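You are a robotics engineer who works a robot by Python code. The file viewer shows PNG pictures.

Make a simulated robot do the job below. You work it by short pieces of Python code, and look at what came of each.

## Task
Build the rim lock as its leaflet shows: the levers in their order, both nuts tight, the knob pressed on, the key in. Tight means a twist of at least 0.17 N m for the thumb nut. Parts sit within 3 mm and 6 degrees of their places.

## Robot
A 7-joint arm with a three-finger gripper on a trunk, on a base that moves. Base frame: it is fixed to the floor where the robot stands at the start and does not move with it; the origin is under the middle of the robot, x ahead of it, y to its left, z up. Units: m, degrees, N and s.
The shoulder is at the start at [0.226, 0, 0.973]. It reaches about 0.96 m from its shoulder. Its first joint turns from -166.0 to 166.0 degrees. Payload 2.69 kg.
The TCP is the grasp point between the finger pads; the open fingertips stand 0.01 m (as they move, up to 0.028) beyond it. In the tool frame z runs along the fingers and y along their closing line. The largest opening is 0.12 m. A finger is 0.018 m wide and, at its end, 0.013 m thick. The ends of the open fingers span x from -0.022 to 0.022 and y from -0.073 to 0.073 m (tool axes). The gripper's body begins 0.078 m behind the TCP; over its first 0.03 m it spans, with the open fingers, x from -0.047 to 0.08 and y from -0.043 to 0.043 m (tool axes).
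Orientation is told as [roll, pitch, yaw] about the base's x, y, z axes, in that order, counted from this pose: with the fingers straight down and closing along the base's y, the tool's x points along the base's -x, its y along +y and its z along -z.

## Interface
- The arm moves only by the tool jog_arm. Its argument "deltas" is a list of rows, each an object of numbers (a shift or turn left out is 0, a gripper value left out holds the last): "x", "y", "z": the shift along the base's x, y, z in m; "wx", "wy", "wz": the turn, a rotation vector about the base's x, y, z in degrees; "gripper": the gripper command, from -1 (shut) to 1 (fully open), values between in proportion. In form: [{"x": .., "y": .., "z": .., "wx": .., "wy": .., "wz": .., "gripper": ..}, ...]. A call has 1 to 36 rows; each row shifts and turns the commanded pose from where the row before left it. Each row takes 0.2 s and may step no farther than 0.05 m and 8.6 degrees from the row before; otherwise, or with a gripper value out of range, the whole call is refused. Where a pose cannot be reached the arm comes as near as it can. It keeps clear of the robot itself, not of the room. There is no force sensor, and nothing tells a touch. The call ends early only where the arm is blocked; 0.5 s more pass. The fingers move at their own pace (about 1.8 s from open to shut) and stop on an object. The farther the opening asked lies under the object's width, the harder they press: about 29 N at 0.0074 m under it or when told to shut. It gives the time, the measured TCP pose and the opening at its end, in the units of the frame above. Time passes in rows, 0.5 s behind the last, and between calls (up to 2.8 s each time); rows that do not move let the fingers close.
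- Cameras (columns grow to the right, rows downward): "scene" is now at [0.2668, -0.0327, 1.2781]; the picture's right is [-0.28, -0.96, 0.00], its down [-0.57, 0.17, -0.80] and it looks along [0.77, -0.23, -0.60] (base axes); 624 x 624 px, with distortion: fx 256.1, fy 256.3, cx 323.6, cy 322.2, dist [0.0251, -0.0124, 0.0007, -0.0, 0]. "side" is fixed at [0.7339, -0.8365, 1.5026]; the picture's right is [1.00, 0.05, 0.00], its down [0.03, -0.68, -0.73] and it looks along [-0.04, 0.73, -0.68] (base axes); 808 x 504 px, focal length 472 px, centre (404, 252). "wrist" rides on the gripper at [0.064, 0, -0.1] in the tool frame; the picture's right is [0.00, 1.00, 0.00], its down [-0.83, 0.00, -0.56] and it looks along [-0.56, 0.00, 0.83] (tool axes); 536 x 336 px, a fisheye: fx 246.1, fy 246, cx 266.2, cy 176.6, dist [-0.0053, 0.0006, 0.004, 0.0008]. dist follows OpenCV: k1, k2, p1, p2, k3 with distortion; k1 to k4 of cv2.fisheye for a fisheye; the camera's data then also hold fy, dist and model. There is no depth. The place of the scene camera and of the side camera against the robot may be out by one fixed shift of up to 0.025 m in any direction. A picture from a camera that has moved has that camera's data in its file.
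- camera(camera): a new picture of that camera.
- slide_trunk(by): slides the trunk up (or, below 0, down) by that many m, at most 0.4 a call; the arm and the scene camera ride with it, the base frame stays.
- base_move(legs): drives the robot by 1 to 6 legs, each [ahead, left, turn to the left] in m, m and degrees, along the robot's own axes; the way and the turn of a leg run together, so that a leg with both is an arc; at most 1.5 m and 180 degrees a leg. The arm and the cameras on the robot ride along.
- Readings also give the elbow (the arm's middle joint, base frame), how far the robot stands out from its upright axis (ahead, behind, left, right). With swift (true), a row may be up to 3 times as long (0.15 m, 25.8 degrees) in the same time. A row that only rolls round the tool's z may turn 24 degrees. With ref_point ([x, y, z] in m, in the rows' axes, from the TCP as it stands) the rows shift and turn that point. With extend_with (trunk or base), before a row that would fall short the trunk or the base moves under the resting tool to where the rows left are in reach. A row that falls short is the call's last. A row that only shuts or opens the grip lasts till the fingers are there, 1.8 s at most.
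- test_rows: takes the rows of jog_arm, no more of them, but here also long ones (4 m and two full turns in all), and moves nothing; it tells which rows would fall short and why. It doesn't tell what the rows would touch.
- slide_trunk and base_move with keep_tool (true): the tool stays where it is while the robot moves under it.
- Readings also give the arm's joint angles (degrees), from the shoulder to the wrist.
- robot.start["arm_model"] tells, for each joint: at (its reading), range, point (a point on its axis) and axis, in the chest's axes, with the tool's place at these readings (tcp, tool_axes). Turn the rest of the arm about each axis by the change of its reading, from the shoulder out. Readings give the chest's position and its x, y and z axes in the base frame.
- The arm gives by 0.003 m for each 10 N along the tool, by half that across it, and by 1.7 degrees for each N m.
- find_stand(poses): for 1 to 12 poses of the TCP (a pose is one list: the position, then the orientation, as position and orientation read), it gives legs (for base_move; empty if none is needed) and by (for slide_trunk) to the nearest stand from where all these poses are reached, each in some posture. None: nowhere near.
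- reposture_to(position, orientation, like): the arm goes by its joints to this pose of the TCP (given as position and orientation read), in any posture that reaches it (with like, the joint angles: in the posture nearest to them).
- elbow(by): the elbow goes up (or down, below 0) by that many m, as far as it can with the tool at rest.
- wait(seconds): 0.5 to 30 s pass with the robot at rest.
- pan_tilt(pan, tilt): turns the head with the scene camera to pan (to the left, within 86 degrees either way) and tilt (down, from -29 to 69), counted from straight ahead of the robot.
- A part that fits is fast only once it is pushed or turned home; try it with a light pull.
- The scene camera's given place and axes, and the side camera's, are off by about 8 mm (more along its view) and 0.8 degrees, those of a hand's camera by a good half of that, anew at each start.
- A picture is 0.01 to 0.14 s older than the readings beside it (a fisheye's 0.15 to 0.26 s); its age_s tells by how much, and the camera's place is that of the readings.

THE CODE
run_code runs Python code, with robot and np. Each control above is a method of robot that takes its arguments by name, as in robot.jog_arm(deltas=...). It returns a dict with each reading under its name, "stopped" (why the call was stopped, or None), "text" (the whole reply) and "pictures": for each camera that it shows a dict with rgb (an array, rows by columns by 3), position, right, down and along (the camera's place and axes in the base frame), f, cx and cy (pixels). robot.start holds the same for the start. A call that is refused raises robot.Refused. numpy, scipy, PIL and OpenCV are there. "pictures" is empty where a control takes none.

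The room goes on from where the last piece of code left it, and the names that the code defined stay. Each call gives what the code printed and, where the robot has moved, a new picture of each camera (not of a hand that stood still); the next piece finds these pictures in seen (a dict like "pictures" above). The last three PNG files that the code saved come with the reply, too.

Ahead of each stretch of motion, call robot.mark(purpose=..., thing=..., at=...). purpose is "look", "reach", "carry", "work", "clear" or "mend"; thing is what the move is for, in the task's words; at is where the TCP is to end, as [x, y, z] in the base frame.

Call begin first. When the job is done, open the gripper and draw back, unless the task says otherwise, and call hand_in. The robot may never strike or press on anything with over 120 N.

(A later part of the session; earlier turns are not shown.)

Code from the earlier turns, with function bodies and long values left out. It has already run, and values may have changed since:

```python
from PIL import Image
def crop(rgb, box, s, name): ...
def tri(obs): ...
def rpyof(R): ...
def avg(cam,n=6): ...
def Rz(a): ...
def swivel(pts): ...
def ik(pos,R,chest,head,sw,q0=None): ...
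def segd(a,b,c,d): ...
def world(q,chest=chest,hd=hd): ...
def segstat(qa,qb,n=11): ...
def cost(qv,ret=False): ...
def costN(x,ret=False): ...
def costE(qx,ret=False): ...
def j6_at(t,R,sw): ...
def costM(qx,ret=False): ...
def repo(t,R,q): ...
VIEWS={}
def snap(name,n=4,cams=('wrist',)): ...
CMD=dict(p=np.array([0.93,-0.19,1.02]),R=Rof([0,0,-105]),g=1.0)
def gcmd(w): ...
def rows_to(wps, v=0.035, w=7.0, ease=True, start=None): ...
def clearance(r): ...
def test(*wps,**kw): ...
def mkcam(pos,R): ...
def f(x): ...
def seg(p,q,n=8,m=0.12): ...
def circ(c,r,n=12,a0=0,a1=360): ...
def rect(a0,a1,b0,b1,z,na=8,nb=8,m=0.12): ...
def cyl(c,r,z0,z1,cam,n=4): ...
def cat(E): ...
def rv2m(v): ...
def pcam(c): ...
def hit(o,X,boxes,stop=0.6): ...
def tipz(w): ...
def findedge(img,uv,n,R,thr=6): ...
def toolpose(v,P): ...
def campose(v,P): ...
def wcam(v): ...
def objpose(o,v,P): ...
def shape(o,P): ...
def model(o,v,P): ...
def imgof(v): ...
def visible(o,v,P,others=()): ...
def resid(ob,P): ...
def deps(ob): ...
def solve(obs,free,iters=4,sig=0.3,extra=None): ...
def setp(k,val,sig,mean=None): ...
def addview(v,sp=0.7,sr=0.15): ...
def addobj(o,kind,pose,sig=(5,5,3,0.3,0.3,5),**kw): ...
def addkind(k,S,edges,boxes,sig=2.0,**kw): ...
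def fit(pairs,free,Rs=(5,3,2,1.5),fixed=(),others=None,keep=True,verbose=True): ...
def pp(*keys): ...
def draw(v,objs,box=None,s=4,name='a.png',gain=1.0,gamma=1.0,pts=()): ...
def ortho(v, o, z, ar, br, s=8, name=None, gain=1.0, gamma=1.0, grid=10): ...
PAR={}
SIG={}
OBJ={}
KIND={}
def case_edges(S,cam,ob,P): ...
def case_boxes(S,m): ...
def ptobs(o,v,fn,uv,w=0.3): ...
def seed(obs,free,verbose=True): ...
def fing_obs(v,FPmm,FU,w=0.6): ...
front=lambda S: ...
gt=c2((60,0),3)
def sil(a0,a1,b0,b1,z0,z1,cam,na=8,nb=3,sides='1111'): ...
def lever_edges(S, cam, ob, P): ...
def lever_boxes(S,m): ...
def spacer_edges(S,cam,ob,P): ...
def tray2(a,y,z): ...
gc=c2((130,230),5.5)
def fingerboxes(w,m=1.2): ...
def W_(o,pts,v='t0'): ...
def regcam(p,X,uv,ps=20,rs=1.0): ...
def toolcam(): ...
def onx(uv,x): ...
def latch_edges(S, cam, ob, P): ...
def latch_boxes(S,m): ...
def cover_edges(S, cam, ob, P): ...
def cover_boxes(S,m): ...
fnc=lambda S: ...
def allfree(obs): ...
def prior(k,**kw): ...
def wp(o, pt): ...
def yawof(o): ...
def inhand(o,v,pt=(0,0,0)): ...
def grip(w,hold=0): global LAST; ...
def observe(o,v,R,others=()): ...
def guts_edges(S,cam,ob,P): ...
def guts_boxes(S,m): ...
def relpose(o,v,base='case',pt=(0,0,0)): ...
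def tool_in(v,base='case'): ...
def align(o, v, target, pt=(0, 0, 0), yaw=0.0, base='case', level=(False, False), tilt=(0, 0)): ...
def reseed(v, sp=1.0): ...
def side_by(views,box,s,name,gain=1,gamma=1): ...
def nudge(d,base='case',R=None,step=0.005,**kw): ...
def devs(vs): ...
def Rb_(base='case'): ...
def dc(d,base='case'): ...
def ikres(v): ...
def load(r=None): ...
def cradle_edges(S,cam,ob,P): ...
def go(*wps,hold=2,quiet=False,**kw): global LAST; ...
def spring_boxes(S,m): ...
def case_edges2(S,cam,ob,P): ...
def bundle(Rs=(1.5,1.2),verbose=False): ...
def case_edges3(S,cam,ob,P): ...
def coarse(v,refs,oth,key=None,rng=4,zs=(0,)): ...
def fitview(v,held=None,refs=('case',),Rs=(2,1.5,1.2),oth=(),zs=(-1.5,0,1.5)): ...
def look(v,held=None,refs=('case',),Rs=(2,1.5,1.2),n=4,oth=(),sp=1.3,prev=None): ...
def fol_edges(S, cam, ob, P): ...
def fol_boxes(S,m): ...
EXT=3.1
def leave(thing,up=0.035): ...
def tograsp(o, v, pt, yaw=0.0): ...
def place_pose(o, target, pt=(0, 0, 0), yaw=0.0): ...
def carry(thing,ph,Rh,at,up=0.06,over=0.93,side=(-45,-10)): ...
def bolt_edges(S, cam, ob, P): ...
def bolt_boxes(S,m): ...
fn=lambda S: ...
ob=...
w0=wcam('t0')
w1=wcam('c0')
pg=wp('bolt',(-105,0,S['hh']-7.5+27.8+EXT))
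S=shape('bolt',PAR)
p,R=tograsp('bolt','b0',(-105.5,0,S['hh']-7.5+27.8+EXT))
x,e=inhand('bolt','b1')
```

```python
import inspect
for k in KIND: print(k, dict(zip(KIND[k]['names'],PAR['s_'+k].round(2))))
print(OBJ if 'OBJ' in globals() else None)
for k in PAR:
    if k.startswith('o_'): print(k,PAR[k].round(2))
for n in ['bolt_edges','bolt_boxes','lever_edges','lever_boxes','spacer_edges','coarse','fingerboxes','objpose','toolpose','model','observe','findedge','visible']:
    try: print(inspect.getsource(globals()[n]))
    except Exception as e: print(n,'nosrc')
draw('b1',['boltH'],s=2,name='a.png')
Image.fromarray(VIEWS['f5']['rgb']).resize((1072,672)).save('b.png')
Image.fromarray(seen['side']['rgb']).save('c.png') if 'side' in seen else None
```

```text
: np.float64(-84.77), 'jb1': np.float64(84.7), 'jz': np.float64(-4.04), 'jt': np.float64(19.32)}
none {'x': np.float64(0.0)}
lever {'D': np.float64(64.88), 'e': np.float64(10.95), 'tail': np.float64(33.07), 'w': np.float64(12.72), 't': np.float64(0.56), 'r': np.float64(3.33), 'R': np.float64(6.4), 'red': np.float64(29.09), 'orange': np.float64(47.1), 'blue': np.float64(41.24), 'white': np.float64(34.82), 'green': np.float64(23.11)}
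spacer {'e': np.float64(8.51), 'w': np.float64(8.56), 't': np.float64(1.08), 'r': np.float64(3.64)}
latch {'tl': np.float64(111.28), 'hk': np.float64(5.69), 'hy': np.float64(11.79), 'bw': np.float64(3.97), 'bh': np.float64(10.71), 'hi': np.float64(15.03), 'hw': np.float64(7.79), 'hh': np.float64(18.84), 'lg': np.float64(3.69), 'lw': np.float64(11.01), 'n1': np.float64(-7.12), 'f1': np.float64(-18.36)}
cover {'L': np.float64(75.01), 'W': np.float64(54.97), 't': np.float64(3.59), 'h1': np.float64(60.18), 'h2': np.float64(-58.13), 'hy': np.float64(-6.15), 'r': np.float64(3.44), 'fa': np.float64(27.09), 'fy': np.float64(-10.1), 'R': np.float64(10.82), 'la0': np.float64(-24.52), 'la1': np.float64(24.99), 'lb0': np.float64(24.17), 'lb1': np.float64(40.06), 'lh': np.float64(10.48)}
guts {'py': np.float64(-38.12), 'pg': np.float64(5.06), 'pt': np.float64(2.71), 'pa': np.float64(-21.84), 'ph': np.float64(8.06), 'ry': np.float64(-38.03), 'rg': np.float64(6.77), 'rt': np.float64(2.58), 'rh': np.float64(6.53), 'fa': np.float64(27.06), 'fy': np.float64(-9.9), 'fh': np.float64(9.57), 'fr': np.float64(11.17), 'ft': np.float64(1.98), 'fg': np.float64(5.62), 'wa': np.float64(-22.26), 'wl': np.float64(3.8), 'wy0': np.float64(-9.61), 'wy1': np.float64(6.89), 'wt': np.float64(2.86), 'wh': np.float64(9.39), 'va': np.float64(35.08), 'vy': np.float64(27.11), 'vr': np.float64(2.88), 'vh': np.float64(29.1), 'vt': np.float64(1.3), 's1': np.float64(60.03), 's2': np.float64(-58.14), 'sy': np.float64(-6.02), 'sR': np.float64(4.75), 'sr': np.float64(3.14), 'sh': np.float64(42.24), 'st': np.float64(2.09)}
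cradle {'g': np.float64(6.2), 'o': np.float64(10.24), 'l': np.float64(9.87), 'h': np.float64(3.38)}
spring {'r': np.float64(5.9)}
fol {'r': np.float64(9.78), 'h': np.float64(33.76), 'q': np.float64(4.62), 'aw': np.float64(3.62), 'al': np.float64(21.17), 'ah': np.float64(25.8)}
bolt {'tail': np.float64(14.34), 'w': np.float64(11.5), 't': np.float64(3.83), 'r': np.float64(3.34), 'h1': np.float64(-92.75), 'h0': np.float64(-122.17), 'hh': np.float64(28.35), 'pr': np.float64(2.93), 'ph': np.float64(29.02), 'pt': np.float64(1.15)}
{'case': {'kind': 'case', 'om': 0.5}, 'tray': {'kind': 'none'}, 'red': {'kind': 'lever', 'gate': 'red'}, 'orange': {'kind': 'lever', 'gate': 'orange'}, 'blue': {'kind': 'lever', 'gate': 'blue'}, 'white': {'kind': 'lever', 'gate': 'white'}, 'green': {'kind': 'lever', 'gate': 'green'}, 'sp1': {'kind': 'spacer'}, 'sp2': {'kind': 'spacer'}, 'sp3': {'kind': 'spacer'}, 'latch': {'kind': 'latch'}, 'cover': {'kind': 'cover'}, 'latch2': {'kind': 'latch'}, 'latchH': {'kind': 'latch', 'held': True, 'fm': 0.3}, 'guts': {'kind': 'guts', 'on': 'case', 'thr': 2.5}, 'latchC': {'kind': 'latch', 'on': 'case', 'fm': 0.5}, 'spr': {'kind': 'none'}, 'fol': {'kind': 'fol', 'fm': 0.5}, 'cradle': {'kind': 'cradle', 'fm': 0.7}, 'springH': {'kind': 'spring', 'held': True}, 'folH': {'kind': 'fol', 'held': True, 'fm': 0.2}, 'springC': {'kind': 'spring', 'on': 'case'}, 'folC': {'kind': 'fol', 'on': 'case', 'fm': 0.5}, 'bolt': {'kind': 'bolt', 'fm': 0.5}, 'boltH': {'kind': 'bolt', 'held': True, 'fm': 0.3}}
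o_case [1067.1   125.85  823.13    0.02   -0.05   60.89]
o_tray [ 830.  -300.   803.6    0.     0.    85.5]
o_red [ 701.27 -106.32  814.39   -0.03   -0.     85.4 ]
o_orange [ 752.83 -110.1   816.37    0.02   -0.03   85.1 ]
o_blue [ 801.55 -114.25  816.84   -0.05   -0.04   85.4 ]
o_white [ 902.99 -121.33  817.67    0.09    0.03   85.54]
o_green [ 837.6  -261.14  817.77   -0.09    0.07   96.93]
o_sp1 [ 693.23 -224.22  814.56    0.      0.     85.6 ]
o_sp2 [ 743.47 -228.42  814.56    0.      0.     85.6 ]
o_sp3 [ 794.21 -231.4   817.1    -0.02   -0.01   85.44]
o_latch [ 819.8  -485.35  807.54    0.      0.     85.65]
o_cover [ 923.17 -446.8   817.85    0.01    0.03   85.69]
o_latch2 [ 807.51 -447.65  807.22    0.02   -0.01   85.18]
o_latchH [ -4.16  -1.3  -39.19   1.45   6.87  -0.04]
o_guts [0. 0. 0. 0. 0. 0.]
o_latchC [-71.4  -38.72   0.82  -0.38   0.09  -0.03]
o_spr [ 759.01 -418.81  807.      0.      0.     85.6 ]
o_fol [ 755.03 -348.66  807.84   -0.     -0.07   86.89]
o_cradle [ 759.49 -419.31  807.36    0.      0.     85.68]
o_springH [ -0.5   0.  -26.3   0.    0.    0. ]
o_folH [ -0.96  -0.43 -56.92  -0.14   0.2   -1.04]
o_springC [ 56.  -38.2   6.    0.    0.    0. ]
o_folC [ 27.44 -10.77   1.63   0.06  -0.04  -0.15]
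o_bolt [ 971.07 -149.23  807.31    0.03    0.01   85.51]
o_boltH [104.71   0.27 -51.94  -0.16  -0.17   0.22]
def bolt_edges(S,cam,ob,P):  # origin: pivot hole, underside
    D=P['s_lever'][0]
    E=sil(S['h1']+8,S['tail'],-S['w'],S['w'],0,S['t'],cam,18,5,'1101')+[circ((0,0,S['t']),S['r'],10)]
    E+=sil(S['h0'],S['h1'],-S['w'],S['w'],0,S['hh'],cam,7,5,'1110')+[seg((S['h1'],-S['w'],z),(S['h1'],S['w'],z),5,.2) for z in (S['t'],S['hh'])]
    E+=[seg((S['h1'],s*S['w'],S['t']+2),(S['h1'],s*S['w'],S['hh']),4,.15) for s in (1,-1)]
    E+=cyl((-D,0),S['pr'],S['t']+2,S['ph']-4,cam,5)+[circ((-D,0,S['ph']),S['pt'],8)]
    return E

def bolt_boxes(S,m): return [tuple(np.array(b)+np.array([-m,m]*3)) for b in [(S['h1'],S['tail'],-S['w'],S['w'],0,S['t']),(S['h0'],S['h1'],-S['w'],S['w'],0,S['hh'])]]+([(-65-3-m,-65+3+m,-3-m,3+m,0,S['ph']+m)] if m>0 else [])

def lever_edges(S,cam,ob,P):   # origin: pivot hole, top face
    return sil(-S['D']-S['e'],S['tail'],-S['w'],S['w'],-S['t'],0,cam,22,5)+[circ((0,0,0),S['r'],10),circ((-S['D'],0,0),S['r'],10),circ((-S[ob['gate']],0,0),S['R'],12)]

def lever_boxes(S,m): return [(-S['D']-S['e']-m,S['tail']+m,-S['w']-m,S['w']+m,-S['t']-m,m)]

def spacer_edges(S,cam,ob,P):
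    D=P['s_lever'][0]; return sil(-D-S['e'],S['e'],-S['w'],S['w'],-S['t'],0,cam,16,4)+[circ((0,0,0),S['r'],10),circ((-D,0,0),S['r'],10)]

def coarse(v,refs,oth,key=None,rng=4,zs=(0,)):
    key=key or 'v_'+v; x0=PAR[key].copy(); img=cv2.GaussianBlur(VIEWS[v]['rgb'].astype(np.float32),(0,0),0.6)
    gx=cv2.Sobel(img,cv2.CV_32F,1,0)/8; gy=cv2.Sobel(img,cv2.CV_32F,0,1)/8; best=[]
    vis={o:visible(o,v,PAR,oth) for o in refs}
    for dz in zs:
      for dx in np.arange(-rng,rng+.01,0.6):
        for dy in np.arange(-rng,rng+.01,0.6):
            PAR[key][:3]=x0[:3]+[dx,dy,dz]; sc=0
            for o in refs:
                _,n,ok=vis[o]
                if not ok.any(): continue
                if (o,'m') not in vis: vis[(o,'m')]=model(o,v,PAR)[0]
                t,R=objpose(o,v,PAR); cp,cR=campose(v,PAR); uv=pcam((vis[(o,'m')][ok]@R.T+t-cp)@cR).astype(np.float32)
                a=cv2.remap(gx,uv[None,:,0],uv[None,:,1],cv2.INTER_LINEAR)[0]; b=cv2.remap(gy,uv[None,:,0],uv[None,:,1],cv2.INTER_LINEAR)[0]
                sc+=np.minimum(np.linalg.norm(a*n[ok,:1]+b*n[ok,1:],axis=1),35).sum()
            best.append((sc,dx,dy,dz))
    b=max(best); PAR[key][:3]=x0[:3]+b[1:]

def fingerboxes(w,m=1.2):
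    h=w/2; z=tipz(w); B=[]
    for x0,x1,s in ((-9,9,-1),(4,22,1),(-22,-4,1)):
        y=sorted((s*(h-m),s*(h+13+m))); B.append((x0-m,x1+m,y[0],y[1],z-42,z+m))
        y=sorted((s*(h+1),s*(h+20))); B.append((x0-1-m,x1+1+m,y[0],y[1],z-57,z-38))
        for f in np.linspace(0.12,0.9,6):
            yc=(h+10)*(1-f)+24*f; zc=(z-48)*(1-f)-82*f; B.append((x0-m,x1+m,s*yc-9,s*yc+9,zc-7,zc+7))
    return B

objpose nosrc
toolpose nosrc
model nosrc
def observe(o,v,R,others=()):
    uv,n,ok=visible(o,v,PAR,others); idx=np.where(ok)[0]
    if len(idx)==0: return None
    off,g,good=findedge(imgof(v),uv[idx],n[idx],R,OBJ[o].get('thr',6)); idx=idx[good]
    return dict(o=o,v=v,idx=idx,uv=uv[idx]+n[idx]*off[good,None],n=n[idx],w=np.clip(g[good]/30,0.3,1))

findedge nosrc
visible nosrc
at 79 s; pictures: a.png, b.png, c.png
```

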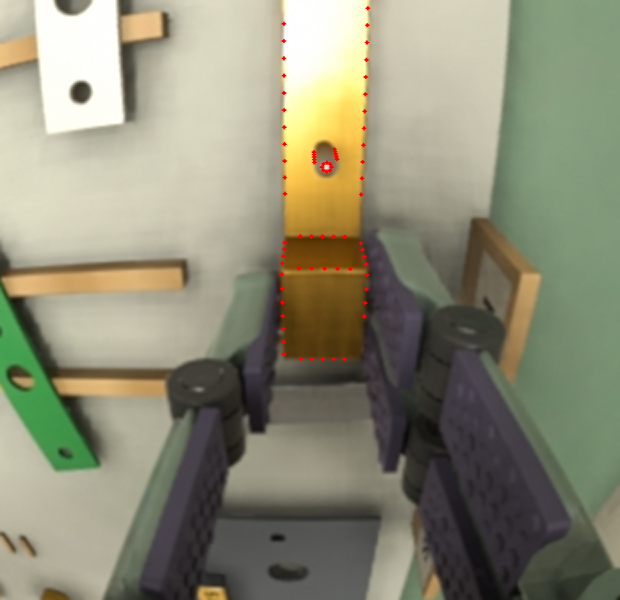

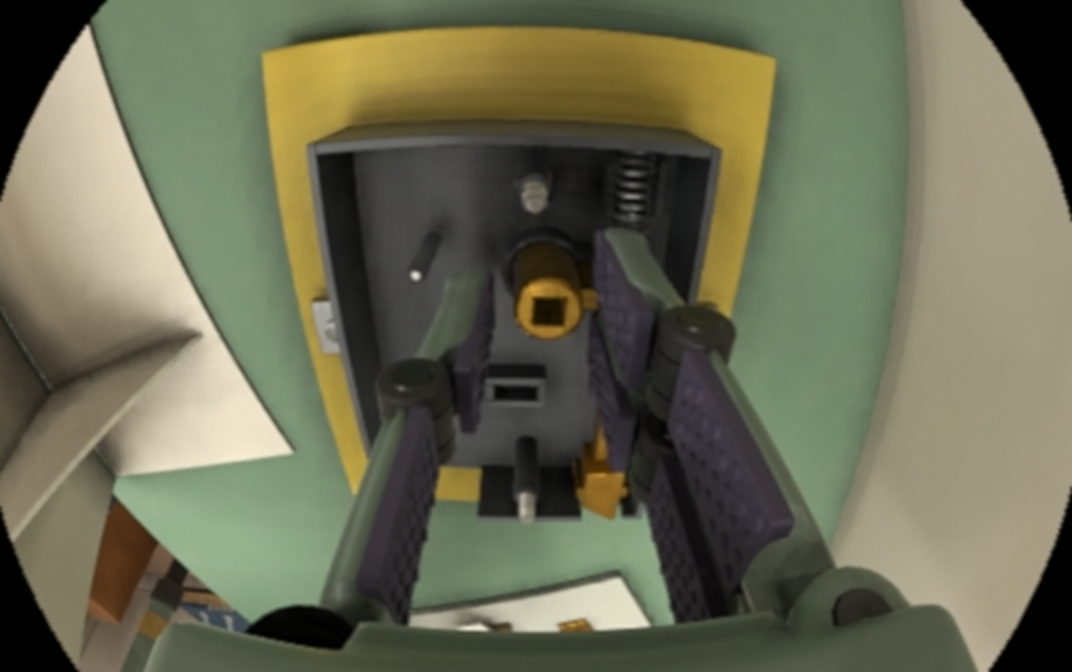

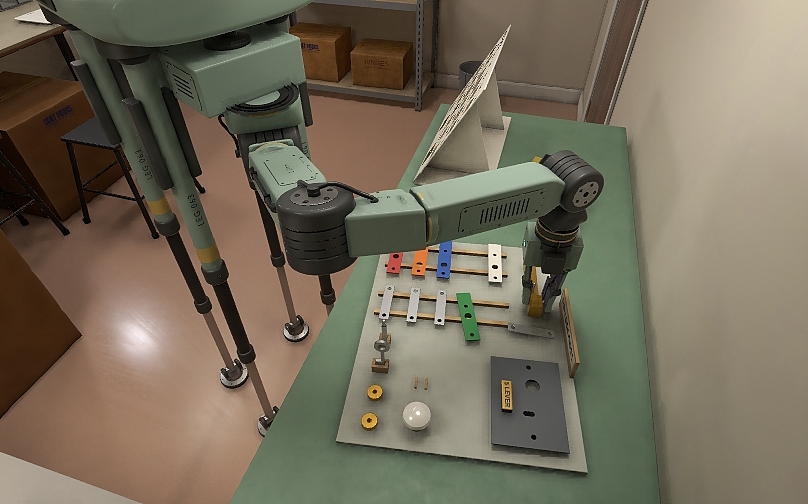

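```python
ph,Rh=place_pose('boltH',(35.06,27.11,37)); at,_=place_pose('boltH',(35.06,27.11,9)); print(ph,rpyof(Rh),at)
r=carry('dead bolt',ph,Rh,at,over=0.936)
look('b2','boltH',('case','guts'),oth=('latchC','springC','folC'))
print(relpose('boltH','b2'),relpose('boltH','b2',pt=(-107,0,0)),tool_in('b2'),load())
draw('b2',['case','guts','boltH'],box=(110,0,430,300),s=3,name='a.png')
```

```text
[1.0093 0.0769 0.9125] [   0.        0.     -119.3327] [1.0093 0.0769 0.8845]
t 81.8 rows 15 stop None err [ 0.3  2.2 -2.8] [-0.1  0.  -0.2] w 0.024 q [-11.5, 108.2, -91.6, 85.8, -71.7, 89.9, -4.2] chest 1.0247 [0.0002, 0.0] leaf 0.155
case@b2 n89 med0.13 in0.99 | guts@b2 n62 med0.18 in0.84
boltH@b2 n74 med0.28 in0.77
o_boltH [104.47   0.57 -51.63  -0.01   0.03   0.38] +- [0.12 0.13 0.26 0.26 0.13 0.13]
v_b2 [ 0.73 -0.27 -2.73 -0.04  0.03 -0.16] +- [0.13 0.19 0.14 0.11 0.09 0.06]
(array([33.71, 25.82, 34.9 ]), array([-0.02,  0.13, -0.  ])) (array([-73.29,  25.82,  35.14]), array([-0.02,  0.13, -0.  ])) (array([-70.67,  25.95,  86.71]), array([-0.01,  0.1 , -0.38])) -2.4
at 82 s; pictures: scene, wrist, side, a.png
```

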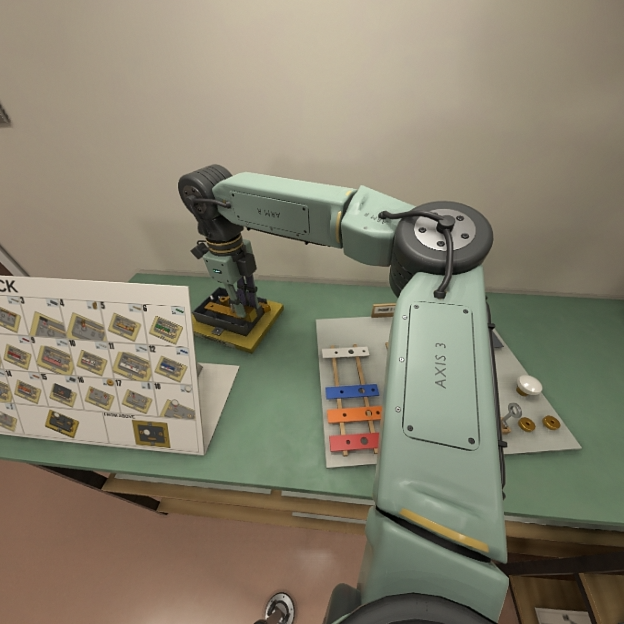

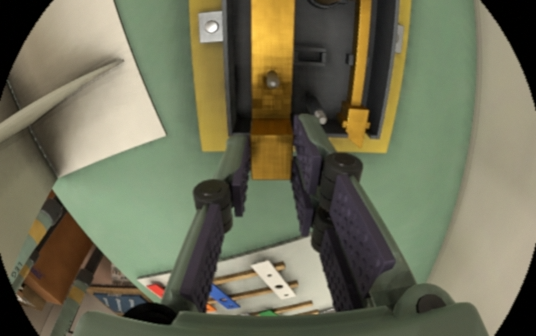

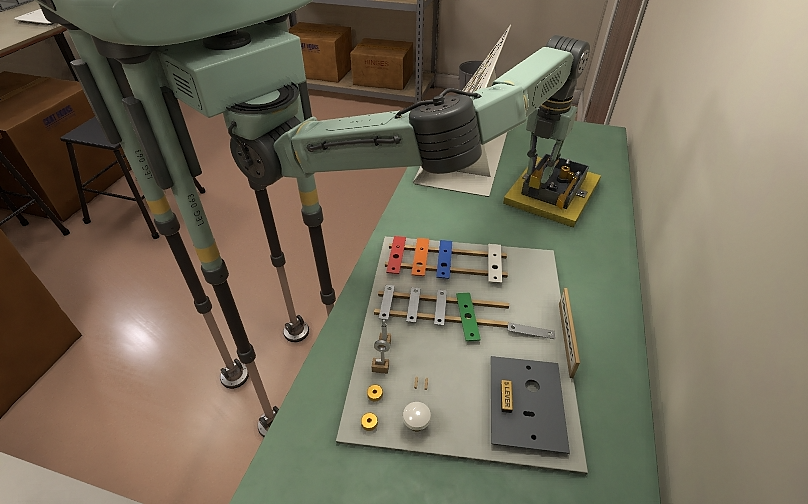

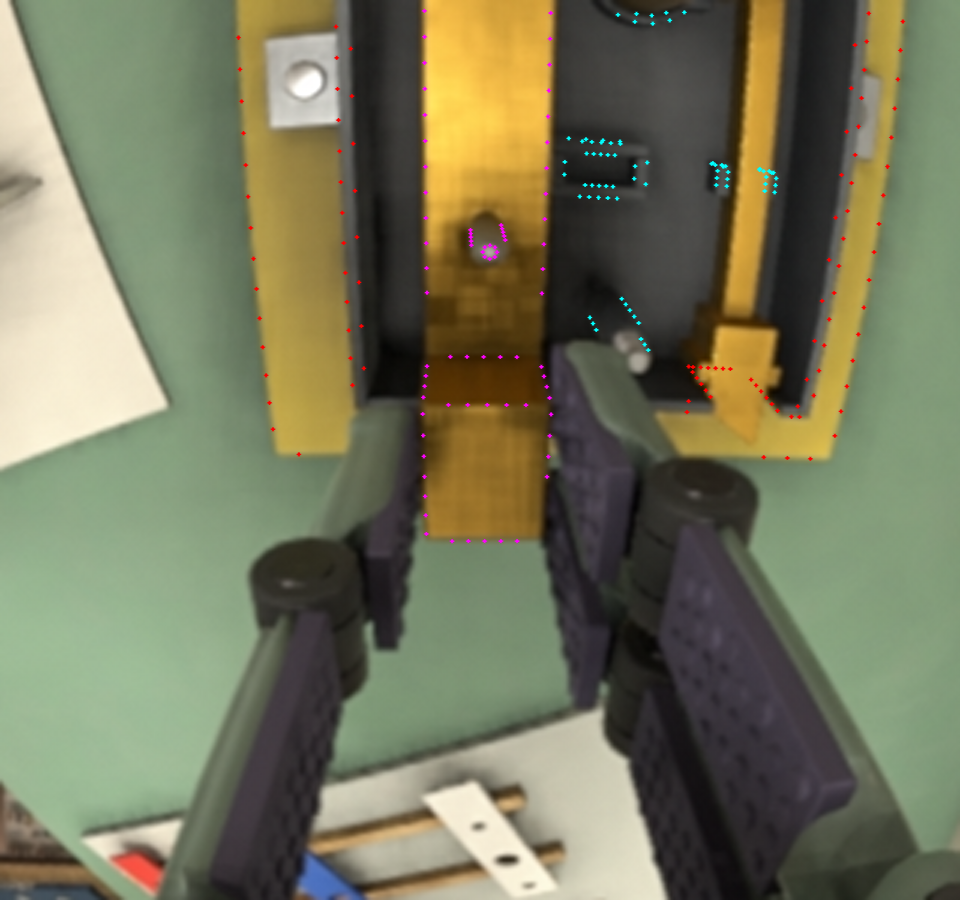

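```python
p,R=align('boltH','b2',(35.06,27.11,32.0)); print((p-CMD['p'])*1000,rpyof(R))
go((p,R,None,0.005))
look('b3','boltH',('case','guts'),oth=('latchC','springC','folC'),sp=0.8)
print(relpose('boltH','b3'),relpose('boltH','b3',pt=(-107,0,0)),tool_in('b3'),load())
```

```text
[-0.4677  1.8103 -2.8937] [   0.        0.     -119.3299]
t 82.5 rows 3 stop None err [ 1.4  0.7 -2.8] [-0.2  0.1 -0.2] w 0.024 q [-11.6, 108.1, -91.8, 86.0, -71.8, 89.7, -4.0] chest 1.0247 [0.0002, 0.0] leaf 0.153
case@b3 n89 med0.09 in0.99 | guts@b3 n62 med0.17 in0.81
boltH@b3 n75 med0.24 in0.75
o_boltH [104.43   0.6  -51.67   0.01  -0.01   0.4 ] +- [0.12 0.13 0.26 0.25 0.13 0.12]
v_b3 [ 0.64 -0.47 -1.98 -0.05  0.01 -0.19] +- [0.12 0.17 0.13 0.1  0.08 0.06]
(array([34.82, 27.04, 32.71]), array([-0.03,  0.09, -0.02])) (array([-72.18,  27.07,  32.89]), array([-0.03,  0.09, -0.02])) (array([-69.53,  27.22,  84.56]), array([-0.03,  0.1 , -0.41])) -2.4
at 83 s; pictures: scene, wrist, side
```

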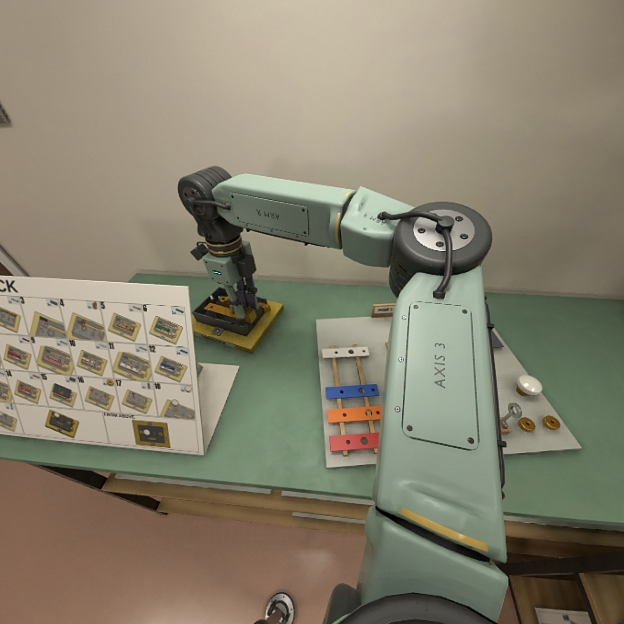

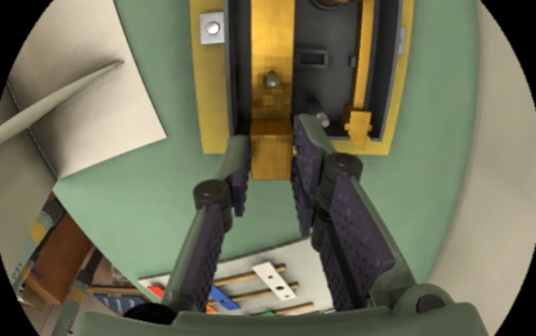

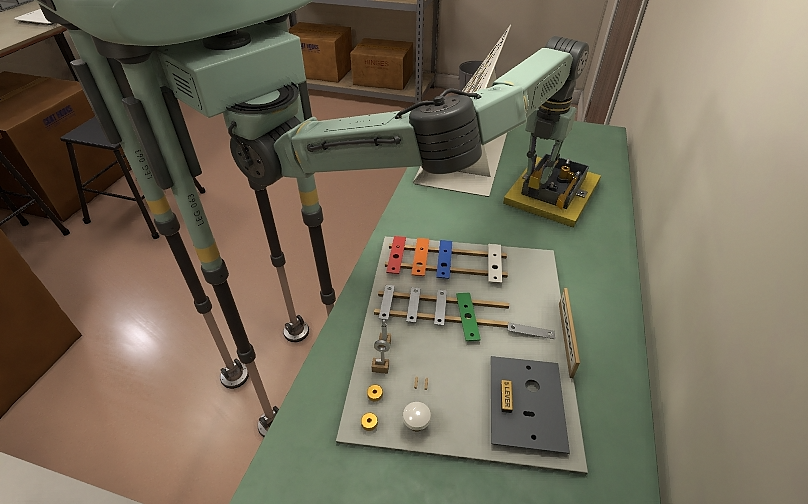

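```python
p,R=align('boltH','b3',(35.06,27.11,23.0),yaw=None)
go((p,None,None,0.004))
look('b4','boltH',('case','guts'),oth=('latchC','springC','folC'),sp=0.8)
print(relpose('boltH','b4'),relpose('boltH','b4',pt=(-107,0,0)),tool_in('b4'),load())
snap('b4',4,('side','scene'))
crop(VIEWS['b4_side']['rgb'],(495,130,615,230),8,'a.png')
```

```text
t 83.6 rows 5 stop None err [ 0.8  1.3 -2.2] [-0.2  0.1 -0.2] w 0.024 q [-11.6, 107.4, -92.4, 86.4, -72.5, 88.9, -3.7] chest 1.0247 [0.0001, 0.0] leaf 0.15
case@b4 n85 med0.09 in0.98 | guts@b4 n64 med0.18 in0.80
boltH@b4 n75 med0.30 in0.73
o_boltH [104.47   0.56 -51.64   0.01   0.01   0.39] +- [0.12 0.13 0.26 0.25 0.14 0.12]
v_b4 [ 0.95 -0.1  -2.42 -0.04  0.12 -0.2 ] +- [0.1  0.15 0.12 0.1  0.08 0.06]
(array([35.53, 27.05, 22.5 ]), array([ 0.07,  0.15, -0.04])) (array([-71.47,  27.12,  22.79]), array([ 0.07,  0.15, -0.04])) (array([-68.81,  27.2 ,  74.41]), array([ 0.06,  0.14, -0.42])) -0.0
at 84 s; pictures: scene, wrist, side, a.png
```

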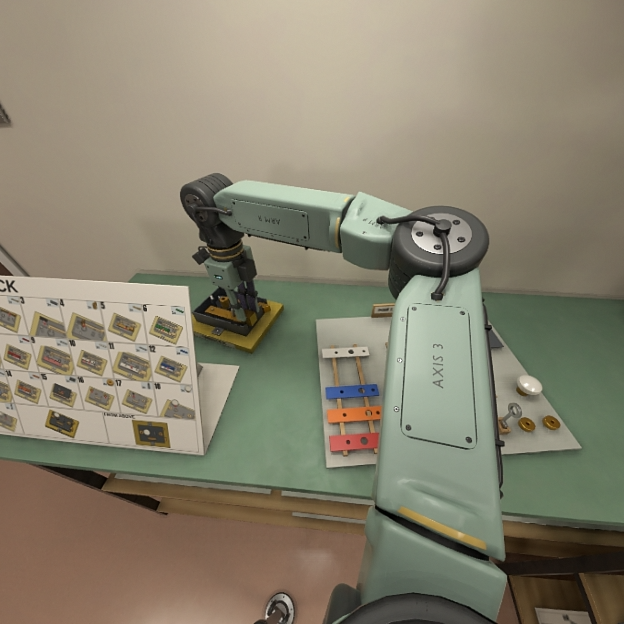

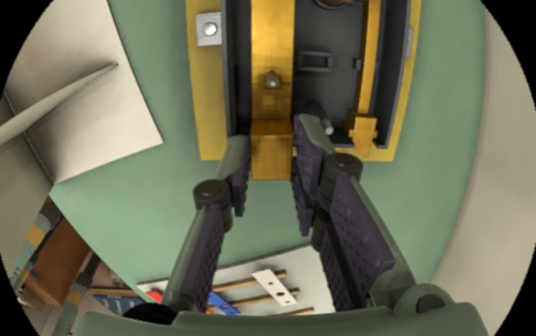

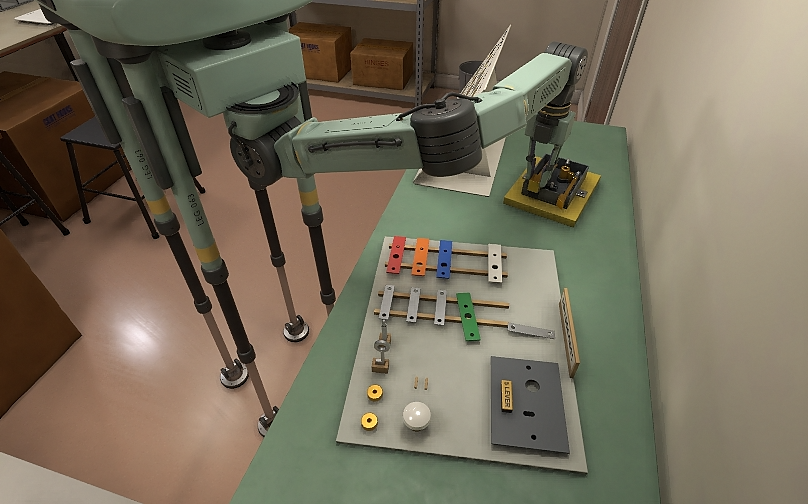

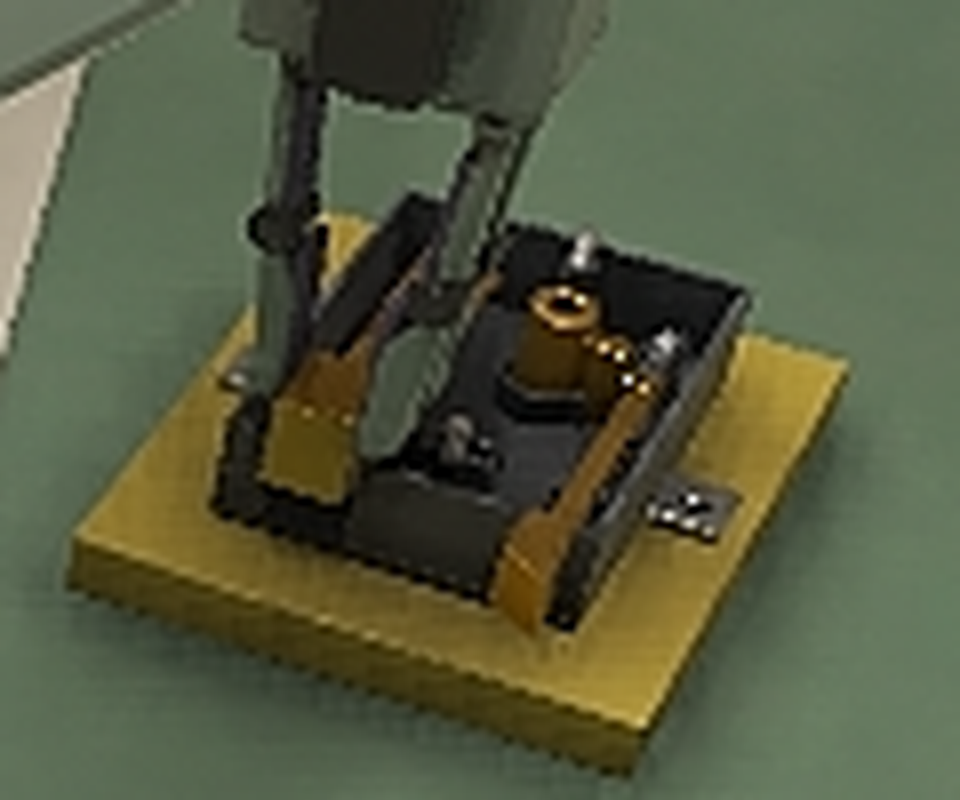

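```python
p,R=align('boltH','b4',(35.0,27.11,10.0),yaw=None)
go((p,None,None,0.005))
look('b5','boltH',('case','guts'),oth=('latchC','springC','folC'),sp=0.8)
print(relpose('boltH','b5'),relpose('boltH','b5',pt=(-107,0,0)),tool_in('b5'),load())
```

```text
t 84.7 rows 5 stop None err [ 0.6  1.4 -1.1] [-0.2  0.  -0.2] w 0.024 q [-11.5, 106.7, -93.2, 87.3, -73.4, 87.9, -3.3] chest 1.0247 [0.0003, -0.0001] leaf 0.146
case@b5 n84 med0.09 in0.99 | guts@b5 n57 med0.21 in0.82
boltH@b5 n76 med0.30 in0.67
o_boltH [104.46   0.57 -51.69  -0.07  -0.02   0.4 ] +- [0.12 0.13 0.27 0.26 0.16 0.12]
v_b5 [ 0.52 -0.11 -1.89 -0.11  0.03 -0.19] +- [0.08 0.13 0.12 0.09 0.07 0.06]
(array([34.75, 27.41, 10.45]), array([-0.12,  0.14, -0.01])) (array([-72.25,  27.44,  10.72]), array([-0.12,  0.14, -0.01])) (array([-69.57,  27.63,  62.43]), array([-0.05,  0.16, -0.41])) -4.7
at 85 s; pictures: scene, wrist, side
```

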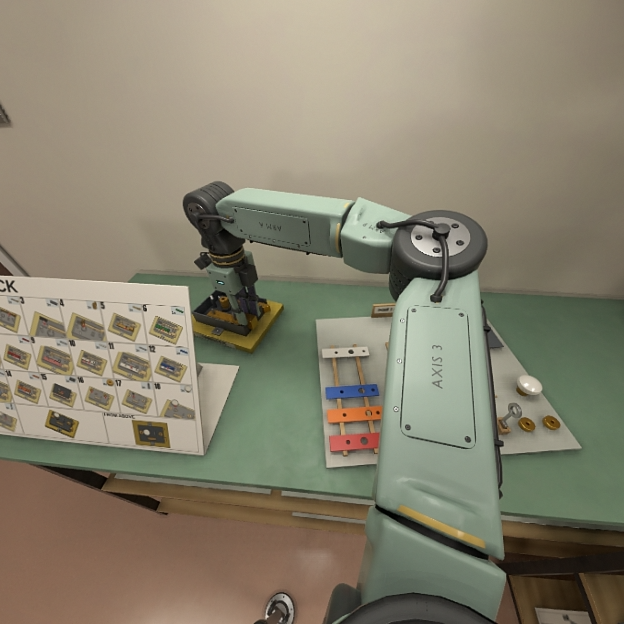

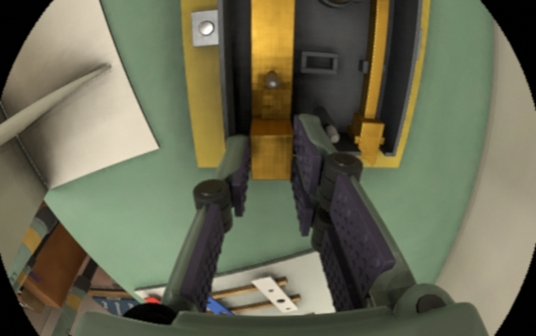

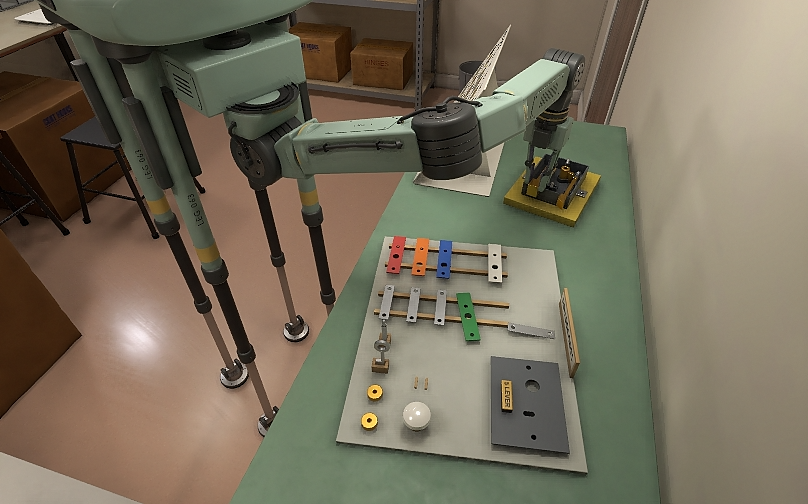

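```python
go((CMD['p']+dc((0.1,-0.2,-1.1)),None,None,0.005),hold=0,quiet=True)
robot.mark(purpose='clear',thing='dead bolt',at=[float(v) for v in CMD['p']])
grip(0.030,hold=1)
addobj('boltC','bolt',(35.06,27.11,1,0,0,0),(1,1,3,1,1,1),on='case',fm=0.5)
look('b6',None,('case','guts'),oth=('latchC','springC','folC','boltC'),sp=0.8)
fit([('boltC','b6')],['o_boltC'],Rs=(3,2,1.2),others={'b6':[]},keep=False); pp('o_boltC'); print(tool_in('b6'),load())
draw('b6',['case','guts','boltC'],box=(110,0,430,300),s=3,name='a.png')
```

```text
t 86.0 grip 0.0297 None err [-0.8  1.8 -1.2]
case@b6 n81 med0.10 in0.96 | guts@b6 n57 med0.22 in0.72
v_b6 [-0.29  0.74 -1.43 -0.1  -0.07 -0.14] +- [0.09 0.13 0.12 0.1  0.08 0.06]
boltC@b6 n75 med0.22 in0.77
o_boltC [35.59 27.01  4.75 -0.24 -0.62  0.12] +- [0.27 0.12 0.83 0.29 0.49 0.13]
(array([-69.12,  28.56,  61.79]), array([-0.13,  0.11, -0.37])) 2.4
at 86 s; pictures: scene, wrist, side, a.png
```

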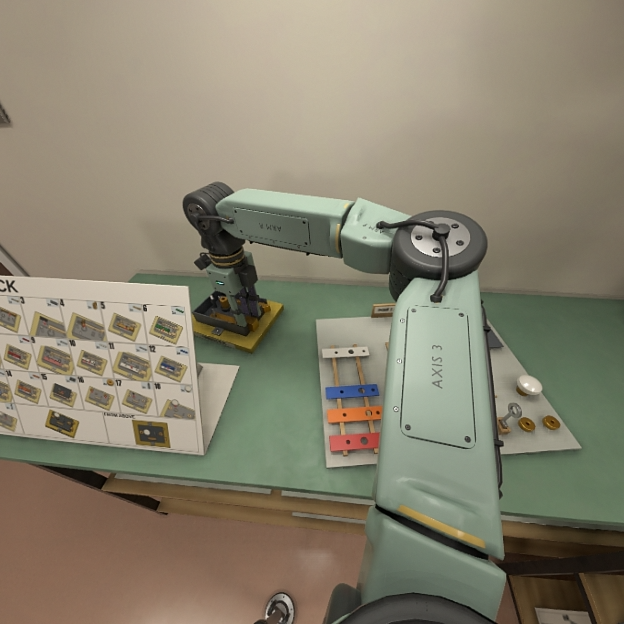

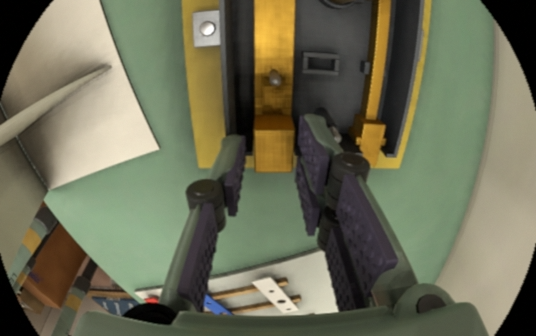

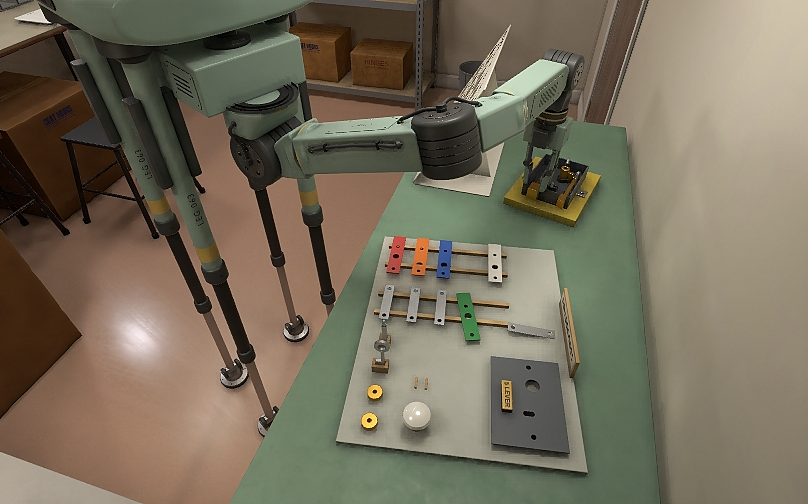

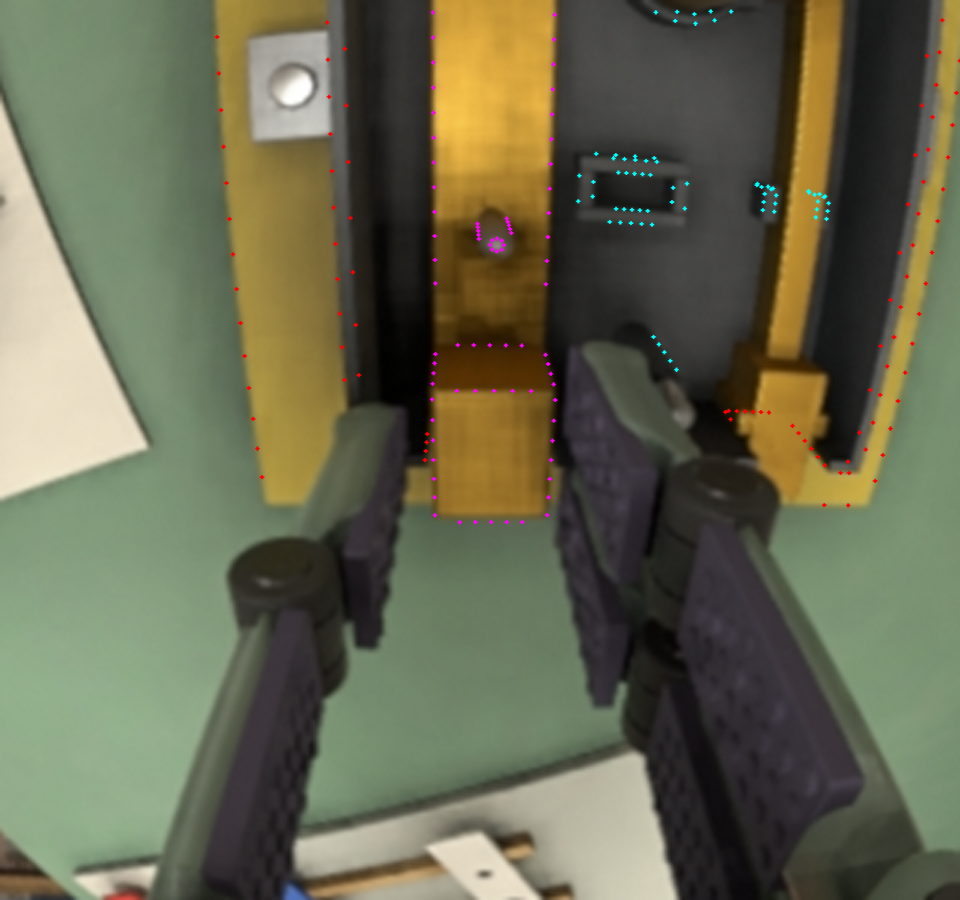

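```python
look('b7',None,('case','guts'),oth=('latchC','springC','folC','boltC'),sp=0.8,n=6)
snap('b7',6,('side','scene'))
for z0 in (0,1.5,3,5):
    setp('o_boltC',(35.06,27.11,z0,0,0,0),(0.4,0.4,3,1,2,1))
    fit([('boltC','b7')],['o_boltC'],Rs=(2,1.5,1.2),others={'b7':[]},keep=False); pp('o_boltC'); print(relpose('boltC','b7',pt=(-107,0,28.35)))
draw('b7',['boltC'],box=(220,0,340,190),s=6,name='a.png')
side_by(['b4_side','b7_side'],(500,150,600,225),7,'b.png',gamma=0.7)
side_by(['b4_scene','b7_scene'],(185,280,290,360),7,'c.png',gamma=0.7)
```

```text
case@b7 n82 med0.10 in0.95 | guts@b7 n57 med0.22 in0.74
v_b7 [-0.29  0.75 -1.42 -0.11 -0.07 -0.15] +- [0.09 0.13 0.13 0.1  0.08 0.06]
boltC@b7 n75 med0.29 in0.69
o_boltC [35.6  26.9   3.66  0.06 -1.79 -0.06] +- [0.26 0.13 0.9  0.32 0.39 0.14]
(array([-72.23,  26.98,  28.66]), array([ 0.06, -1.79, -0.06]))
boltC@b7 n73 med0.14 in0.81
o_boltC [35.39 26.73  4.14 -0.31 -0.14 -0.22] +- [0.24 0.11 0.73 0.28 0.46 0.12]
(array([-71.68,  27.29,  32.22]), array([-0.31, -0.14, -0.22]))
boltC@b7 n73 med0.14 in0.81
o_boltC [35.43 26.75  4.26 -0.33 -0.19 -0.2 ] +- [0.24 0.11 0.72 0.28 0.46 0.12]
(array([-71.66,  27.29,  32.25]), array([-0.33, -0.19, -0.2 ]))
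boltC@b7 n72 med0.16 in0.83
o_boltC [35.48 26.8   4.4  -0.41 -0.12 -0.13] +- [0.24 0.11 0.73 0.28 0.47 0.12]
(array([-71.58,  27.24,  32.52]), array([-0.41, -0.12, -0.13]))
at 86 s; pictures: a.png, b.png, c.png
```

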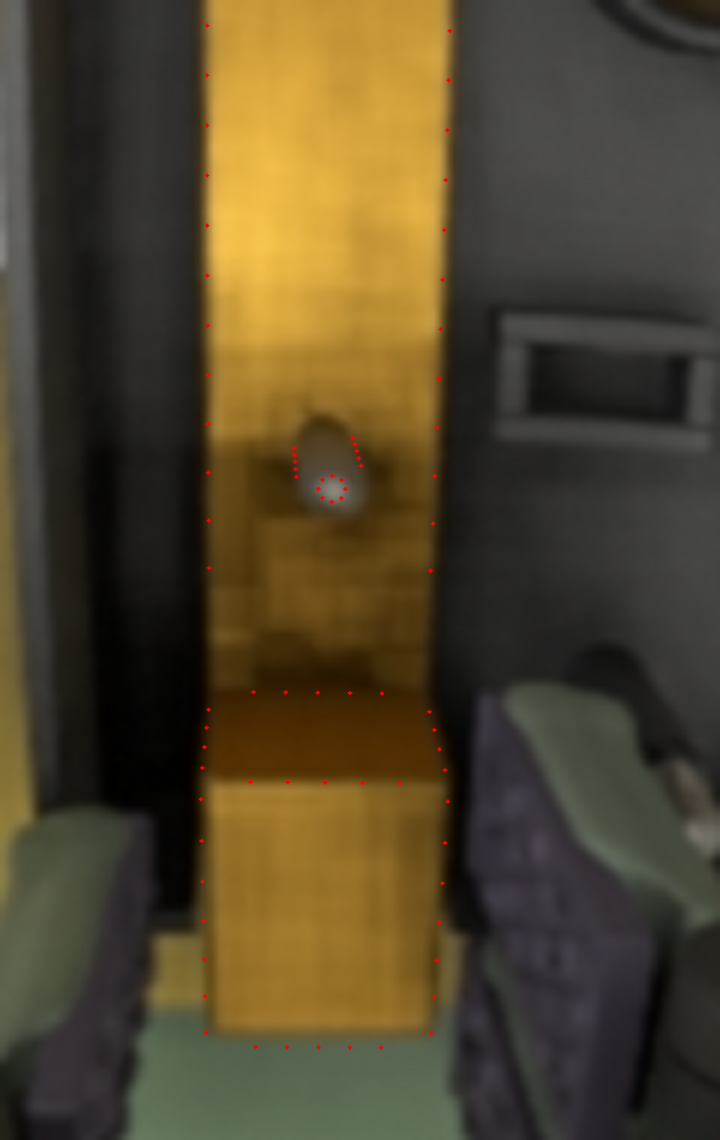

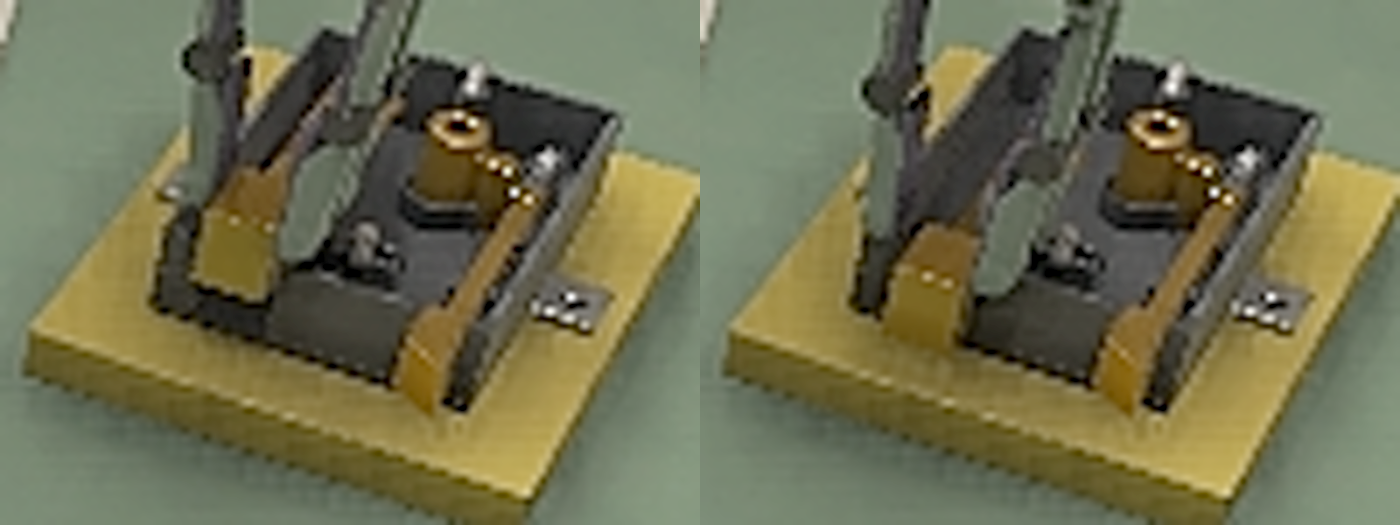

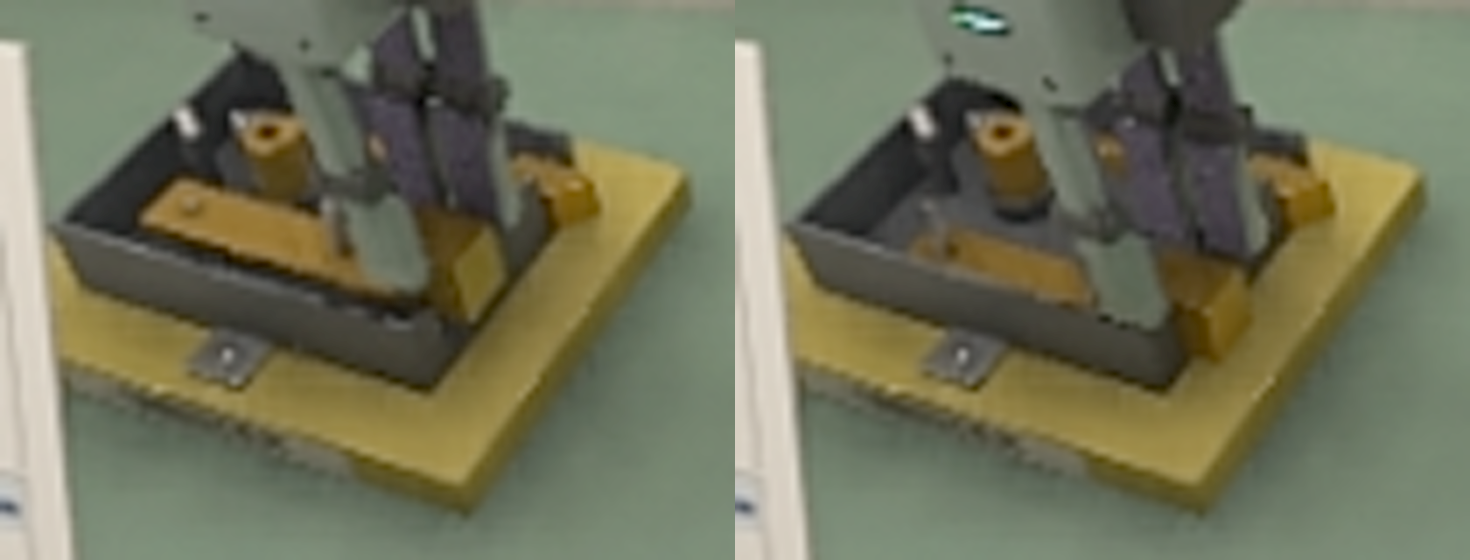

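```python
S0=PAR['s_bolt'].copy()
for w in (11.5,11.8,12.1):
    PAR['s_bolt'][1]=w
    setp('o_boltC',(35.06,27.11,0.5,0,0,0),(0.4,0.4,3,0.3,0.3,1))
    fit([('boltC','b7')],['o_boltC'],Rs=(2,1.5,1.2),others={'b7':[]},keep=False); pp('o_boltC'); print(w,relpose('boltC','b7',pt=(-107,0,28.35)))
draw('b7',['boltC'],box=(220,0,340,190),s=6,name='a.png')
PAR['s_bolt'][1]=11.5
draw('b5',['boltH'],box=(220,0,340,190),s=6,name='b.png')
PAR['s_bolt'][1]=12.0
```

```text
boltC@b7 n78 med0.38 in0.67
o_boltC [35.18 26.82  3.23 -0.08 -0.12 -0.15] +- [0.2  0.13 0.65 0.22 0.26 0.13]
11.5 (array([-71.88,  27.14,  31.35]), array([-0.08, -0.12, -0.15]))
boltC@b7 n76 med0.20 in0.82
o_boltC [34.8  26.64  0.63 -0.16 -0.32 -0.18] +- [0.19 0.11 0.55 0.21 0.24 0.1 ]
11.8 (array([-72.36,  27.05,  28.38]), array([-0.16, -0.32, -0.18]))
boltC@b7 n74 med0.15 in0.86
o_boltC [34.27 26.68 -1.06 -0.18 -0.08 -0.07] +- [0.19 0.12 0.57 0.2  0.23 0.1 ]
12.1 (array([-72.77,  26.88,  27.15]), array([-0.18, -0.08, -0.07]))
at 86 s; pictures: a.png, b.png
```

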